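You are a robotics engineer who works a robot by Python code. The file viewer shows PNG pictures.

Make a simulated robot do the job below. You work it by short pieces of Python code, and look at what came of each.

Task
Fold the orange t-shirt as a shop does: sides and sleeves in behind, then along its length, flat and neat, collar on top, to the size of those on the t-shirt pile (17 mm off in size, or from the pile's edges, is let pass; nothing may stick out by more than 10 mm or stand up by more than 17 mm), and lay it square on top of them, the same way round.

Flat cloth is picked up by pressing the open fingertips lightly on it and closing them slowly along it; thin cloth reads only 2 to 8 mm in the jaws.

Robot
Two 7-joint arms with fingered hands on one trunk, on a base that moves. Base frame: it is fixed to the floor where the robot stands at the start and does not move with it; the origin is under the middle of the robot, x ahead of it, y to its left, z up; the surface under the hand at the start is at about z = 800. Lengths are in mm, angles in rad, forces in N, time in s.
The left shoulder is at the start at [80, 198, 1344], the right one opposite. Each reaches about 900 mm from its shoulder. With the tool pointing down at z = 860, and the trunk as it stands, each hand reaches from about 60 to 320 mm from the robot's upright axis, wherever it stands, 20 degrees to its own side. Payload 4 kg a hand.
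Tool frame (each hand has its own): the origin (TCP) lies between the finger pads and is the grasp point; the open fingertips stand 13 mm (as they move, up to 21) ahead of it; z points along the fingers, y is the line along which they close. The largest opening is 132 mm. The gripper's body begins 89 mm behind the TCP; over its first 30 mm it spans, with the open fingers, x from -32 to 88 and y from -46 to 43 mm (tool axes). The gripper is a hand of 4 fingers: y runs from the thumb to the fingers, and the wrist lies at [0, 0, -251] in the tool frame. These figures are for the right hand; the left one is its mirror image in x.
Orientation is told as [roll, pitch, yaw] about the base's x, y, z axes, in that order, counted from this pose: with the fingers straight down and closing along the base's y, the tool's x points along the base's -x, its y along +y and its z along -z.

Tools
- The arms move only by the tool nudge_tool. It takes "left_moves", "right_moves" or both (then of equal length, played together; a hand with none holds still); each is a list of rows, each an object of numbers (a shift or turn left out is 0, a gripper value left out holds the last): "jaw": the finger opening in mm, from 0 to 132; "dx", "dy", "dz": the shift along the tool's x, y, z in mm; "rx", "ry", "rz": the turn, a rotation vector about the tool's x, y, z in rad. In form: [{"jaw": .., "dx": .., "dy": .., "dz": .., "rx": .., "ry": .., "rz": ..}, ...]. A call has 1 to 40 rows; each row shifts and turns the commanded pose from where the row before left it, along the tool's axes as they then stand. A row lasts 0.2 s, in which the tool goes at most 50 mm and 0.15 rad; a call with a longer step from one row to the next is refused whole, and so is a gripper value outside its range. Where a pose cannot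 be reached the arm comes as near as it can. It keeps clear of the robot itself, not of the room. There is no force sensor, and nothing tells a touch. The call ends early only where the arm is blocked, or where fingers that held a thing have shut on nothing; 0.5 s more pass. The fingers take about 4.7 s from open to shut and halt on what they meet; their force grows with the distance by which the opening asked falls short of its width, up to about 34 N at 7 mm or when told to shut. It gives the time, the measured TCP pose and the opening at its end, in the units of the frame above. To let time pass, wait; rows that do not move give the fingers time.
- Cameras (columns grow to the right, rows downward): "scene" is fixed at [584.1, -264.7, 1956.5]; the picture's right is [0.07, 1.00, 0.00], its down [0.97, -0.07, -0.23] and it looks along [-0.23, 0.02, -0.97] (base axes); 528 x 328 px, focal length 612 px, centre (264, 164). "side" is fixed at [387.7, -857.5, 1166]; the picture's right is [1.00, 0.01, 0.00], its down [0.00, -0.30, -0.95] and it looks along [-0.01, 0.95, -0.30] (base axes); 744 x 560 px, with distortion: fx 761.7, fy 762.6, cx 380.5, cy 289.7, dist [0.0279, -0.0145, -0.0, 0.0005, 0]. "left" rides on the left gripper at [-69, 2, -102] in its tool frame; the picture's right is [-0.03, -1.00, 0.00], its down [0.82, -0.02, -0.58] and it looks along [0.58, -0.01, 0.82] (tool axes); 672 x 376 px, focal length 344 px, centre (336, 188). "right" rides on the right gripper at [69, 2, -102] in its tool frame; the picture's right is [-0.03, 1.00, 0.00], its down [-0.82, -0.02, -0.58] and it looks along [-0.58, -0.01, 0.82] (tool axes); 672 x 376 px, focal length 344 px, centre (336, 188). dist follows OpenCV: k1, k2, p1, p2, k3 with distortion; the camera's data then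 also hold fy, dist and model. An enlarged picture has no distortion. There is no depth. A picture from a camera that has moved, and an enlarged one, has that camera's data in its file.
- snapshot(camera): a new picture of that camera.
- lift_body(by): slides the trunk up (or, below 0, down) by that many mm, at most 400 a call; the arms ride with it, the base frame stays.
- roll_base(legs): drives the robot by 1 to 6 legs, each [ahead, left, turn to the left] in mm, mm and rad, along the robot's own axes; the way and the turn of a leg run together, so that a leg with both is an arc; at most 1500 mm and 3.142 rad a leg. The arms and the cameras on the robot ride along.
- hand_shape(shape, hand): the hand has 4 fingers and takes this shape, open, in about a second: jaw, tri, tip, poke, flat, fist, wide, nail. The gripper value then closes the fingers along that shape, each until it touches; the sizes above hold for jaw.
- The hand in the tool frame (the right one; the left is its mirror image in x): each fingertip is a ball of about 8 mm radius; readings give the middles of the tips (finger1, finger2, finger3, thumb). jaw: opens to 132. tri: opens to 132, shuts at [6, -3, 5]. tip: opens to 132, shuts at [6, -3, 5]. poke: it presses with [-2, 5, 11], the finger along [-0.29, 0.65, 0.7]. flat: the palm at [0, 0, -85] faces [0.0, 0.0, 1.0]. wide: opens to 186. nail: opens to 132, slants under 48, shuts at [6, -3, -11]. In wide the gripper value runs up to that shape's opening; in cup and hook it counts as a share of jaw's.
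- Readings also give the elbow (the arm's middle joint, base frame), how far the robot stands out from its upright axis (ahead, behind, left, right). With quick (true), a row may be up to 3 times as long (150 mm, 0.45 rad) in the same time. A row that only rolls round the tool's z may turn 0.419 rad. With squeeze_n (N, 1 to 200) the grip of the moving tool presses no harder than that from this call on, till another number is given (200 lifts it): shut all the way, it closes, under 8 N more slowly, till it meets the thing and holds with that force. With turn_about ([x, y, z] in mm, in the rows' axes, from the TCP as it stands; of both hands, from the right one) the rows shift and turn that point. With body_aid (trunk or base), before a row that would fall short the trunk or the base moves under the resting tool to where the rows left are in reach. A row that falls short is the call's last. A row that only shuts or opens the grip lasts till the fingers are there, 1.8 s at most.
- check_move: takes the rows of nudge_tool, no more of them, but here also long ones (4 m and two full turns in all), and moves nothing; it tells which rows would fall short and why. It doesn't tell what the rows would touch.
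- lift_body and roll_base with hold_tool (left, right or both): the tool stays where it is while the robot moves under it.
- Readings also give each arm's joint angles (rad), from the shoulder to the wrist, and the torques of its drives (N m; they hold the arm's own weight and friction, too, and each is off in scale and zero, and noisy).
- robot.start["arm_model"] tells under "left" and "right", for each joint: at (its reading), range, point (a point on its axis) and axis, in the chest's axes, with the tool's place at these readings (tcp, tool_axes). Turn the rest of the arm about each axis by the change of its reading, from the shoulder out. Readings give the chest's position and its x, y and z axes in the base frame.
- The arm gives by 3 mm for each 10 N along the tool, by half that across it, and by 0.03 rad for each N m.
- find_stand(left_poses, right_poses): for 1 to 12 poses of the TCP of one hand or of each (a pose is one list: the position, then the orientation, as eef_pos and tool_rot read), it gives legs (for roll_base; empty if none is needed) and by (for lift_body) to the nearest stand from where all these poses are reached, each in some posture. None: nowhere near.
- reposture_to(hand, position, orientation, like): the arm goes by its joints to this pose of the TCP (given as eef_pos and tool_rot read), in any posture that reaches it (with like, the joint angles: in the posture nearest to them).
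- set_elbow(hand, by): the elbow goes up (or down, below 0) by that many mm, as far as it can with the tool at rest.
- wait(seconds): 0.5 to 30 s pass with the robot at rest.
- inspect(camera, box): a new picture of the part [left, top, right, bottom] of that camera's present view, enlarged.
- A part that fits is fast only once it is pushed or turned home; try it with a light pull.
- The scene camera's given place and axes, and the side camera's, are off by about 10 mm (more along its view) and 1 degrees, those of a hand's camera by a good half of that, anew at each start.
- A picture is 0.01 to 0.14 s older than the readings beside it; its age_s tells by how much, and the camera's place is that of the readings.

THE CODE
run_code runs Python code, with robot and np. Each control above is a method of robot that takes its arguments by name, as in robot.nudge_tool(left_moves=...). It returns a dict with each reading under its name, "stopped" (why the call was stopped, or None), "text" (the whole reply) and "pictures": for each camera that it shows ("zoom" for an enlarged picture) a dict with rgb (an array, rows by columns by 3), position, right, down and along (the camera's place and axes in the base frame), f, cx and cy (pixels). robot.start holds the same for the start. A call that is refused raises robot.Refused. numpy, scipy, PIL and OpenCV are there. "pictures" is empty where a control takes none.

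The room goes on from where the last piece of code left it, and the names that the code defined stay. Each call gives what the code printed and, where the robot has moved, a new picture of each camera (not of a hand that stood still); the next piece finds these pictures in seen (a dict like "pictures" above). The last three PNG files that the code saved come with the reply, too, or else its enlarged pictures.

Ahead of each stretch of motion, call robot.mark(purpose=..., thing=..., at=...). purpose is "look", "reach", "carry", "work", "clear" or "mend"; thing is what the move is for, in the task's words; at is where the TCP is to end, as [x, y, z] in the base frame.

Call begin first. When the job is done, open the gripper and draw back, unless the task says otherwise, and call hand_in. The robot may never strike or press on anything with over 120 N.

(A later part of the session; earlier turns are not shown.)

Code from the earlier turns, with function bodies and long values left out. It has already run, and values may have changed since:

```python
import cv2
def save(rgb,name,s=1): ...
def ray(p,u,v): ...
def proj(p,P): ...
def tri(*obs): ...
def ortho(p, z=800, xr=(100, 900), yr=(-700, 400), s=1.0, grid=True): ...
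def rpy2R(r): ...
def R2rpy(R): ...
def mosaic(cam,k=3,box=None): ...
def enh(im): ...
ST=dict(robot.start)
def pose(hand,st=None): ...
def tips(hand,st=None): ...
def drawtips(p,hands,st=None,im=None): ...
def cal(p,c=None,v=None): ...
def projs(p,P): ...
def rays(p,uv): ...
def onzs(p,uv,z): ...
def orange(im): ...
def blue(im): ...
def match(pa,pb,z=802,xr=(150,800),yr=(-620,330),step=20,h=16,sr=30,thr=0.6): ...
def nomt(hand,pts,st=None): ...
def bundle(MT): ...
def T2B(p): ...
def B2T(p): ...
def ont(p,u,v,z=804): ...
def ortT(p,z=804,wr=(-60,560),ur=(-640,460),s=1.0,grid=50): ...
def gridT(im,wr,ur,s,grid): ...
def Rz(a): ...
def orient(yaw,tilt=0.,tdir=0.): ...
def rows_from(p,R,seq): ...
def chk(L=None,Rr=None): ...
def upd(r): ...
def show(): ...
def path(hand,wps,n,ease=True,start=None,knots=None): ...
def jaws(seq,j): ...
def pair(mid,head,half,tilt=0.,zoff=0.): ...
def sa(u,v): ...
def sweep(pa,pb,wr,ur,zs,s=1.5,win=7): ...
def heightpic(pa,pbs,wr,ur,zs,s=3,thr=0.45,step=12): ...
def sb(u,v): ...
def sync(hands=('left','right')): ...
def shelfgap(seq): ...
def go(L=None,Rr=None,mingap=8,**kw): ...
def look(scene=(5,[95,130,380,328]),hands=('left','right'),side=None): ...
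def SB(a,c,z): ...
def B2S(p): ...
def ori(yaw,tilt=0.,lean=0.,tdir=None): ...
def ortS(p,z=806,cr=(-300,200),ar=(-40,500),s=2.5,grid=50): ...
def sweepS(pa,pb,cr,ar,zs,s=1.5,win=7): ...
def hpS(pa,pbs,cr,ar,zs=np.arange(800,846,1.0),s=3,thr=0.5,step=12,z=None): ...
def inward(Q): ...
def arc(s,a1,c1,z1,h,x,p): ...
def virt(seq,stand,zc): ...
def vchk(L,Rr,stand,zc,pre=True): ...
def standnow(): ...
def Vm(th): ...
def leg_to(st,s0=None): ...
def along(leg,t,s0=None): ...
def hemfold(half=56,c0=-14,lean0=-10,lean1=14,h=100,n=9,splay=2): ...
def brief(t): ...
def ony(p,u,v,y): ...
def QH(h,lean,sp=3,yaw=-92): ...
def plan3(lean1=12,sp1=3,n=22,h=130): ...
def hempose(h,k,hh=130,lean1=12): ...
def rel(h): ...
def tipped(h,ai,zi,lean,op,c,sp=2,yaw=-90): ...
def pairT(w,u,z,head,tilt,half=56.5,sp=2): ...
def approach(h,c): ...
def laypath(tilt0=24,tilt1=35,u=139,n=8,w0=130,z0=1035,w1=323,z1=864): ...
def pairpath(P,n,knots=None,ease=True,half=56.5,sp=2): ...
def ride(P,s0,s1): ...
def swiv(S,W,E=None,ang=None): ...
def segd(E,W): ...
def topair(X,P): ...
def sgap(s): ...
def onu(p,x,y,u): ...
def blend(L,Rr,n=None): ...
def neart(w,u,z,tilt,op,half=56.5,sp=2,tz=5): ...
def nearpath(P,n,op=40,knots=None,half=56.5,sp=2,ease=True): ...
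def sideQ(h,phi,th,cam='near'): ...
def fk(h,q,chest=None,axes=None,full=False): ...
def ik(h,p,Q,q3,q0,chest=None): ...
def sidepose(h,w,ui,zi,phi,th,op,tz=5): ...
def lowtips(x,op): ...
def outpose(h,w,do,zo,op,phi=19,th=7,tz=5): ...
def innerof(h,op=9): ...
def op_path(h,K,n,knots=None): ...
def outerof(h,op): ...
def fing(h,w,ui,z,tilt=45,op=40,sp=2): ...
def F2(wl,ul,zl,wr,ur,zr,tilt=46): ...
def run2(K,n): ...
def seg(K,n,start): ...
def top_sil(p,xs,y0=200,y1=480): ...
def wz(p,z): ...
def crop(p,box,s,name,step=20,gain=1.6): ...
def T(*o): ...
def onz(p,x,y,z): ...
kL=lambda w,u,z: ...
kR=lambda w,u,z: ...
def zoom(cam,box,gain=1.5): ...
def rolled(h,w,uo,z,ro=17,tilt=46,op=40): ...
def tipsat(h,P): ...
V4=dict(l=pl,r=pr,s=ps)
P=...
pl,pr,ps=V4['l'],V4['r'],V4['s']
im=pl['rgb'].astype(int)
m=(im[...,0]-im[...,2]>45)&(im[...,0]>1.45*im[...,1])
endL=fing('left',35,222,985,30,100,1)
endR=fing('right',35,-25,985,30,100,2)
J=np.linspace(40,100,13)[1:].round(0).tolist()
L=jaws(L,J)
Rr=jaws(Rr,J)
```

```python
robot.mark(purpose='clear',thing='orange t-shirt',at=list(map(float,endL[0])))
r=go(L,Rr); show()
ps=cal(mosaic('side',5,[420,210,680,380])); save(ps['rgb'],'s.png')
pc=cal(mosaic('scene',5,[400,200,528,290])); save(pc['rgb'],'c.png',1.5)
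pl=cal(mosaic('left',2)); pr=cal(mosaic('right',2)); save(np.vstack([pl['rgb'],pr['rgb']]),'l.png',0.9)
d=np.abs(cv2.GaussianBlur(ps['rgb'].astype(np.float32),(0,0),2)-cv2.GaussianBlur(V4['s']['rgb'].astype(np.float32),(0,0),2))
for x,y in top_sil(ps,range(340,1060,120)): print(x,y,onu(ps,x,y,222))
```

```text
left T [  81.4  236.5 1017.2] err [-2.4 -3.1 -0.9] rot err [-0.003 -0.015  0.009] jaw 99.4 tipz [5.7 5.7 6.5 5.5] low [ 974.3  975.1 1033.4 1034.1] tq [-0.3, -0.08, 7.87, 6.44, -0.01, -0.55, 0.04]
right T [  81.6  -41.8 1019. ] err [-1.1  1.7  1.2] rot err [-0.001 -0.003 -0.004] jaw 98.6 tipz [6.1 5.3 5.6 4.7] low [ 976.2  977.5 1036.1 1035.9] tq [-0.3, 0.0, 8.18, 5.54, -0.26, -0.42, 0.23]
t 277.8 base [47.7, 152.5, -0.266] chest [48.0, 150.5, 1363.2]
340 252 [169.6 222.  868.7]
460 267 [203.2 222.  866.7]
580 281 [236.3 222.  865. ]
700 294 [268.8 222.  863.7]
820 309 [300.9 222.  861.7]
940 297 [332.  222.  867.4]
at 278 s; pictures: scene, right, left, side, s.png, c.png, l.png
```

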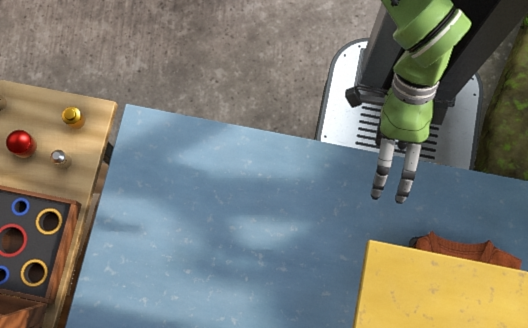

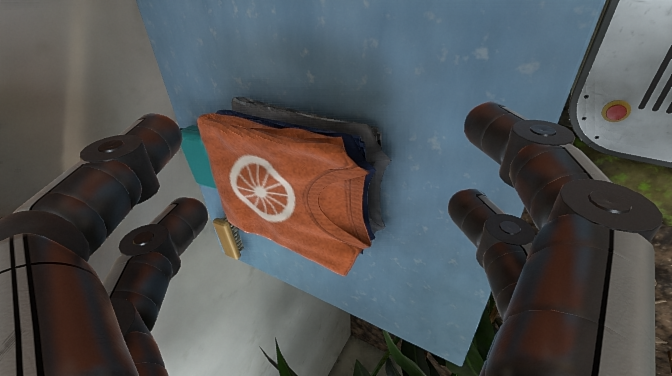

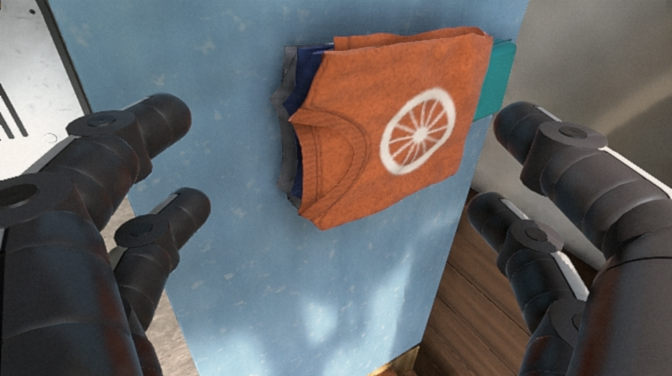

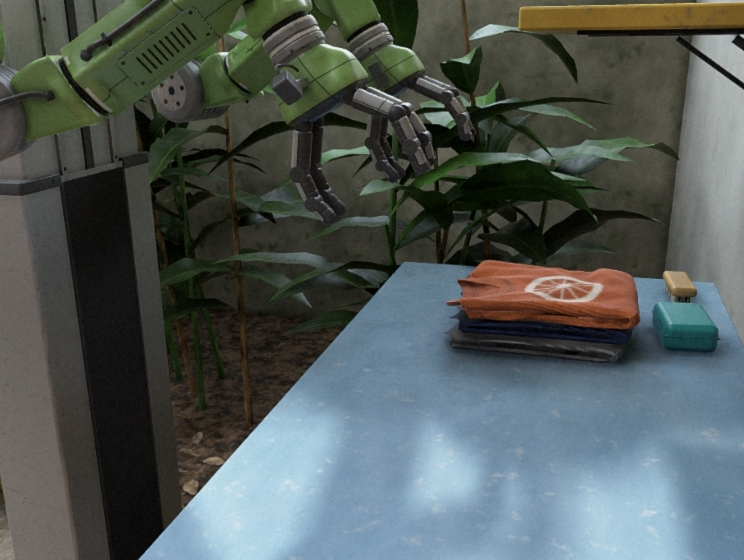

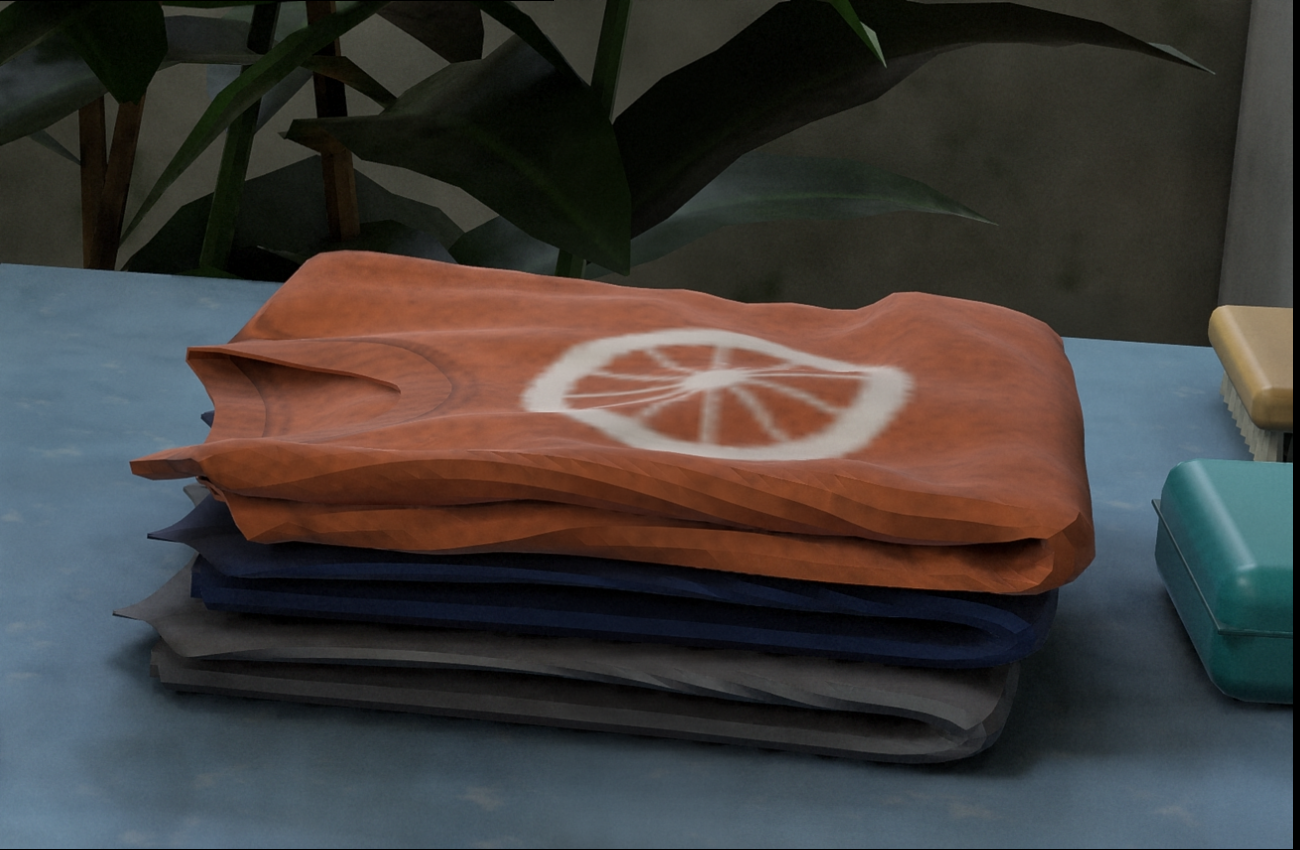

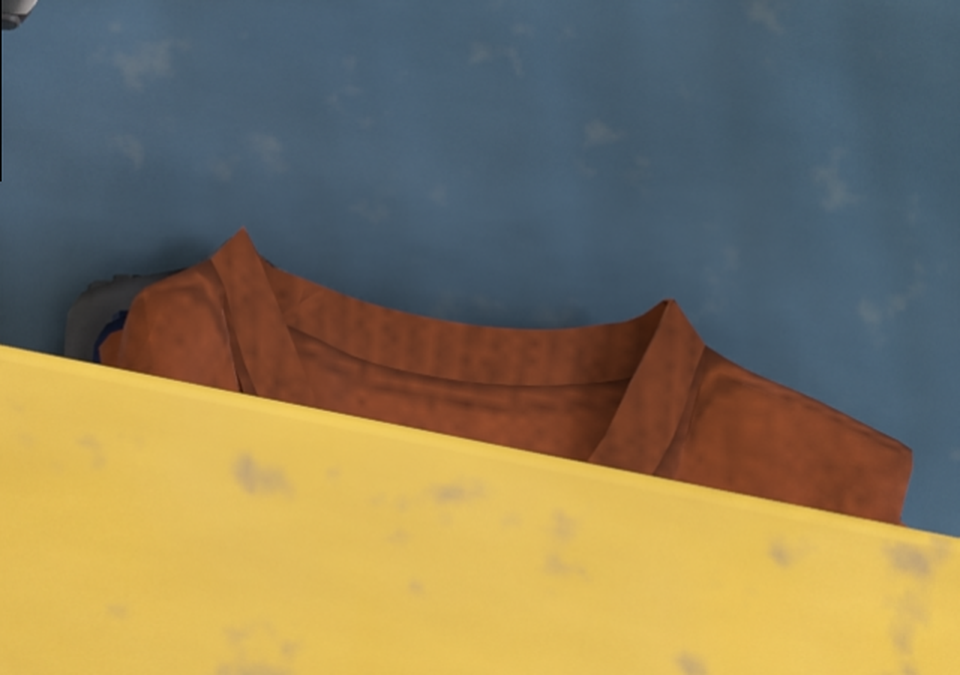

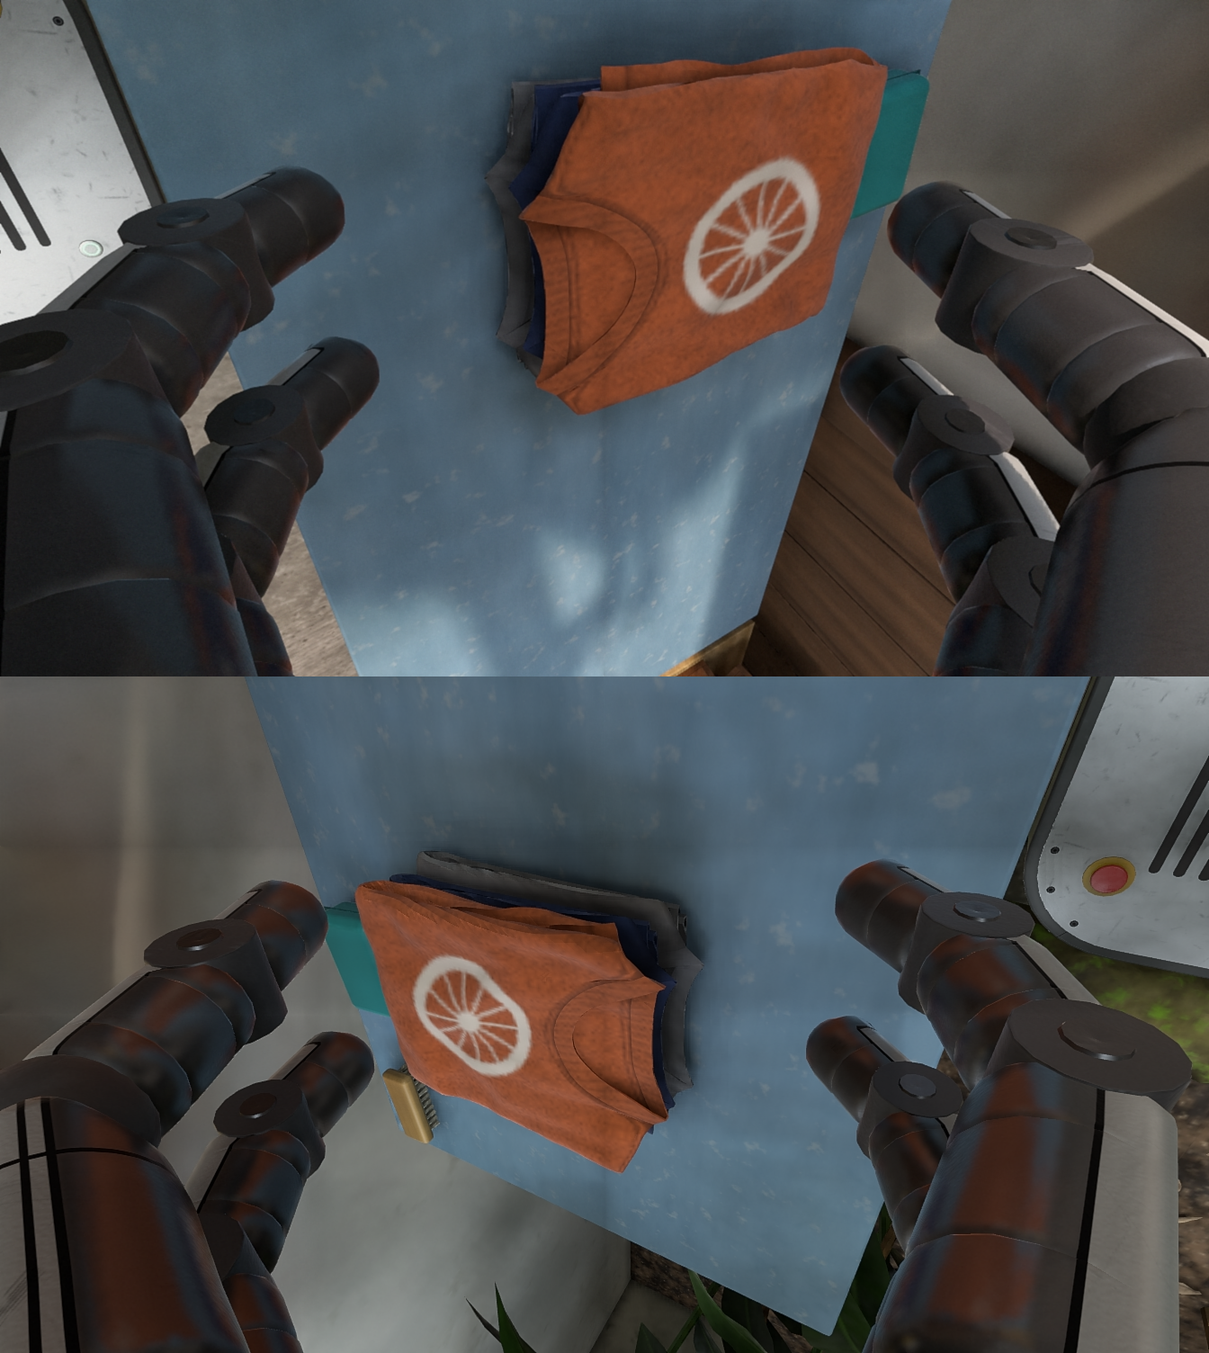

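Request:
hand_in()

```text
Handed in.
```

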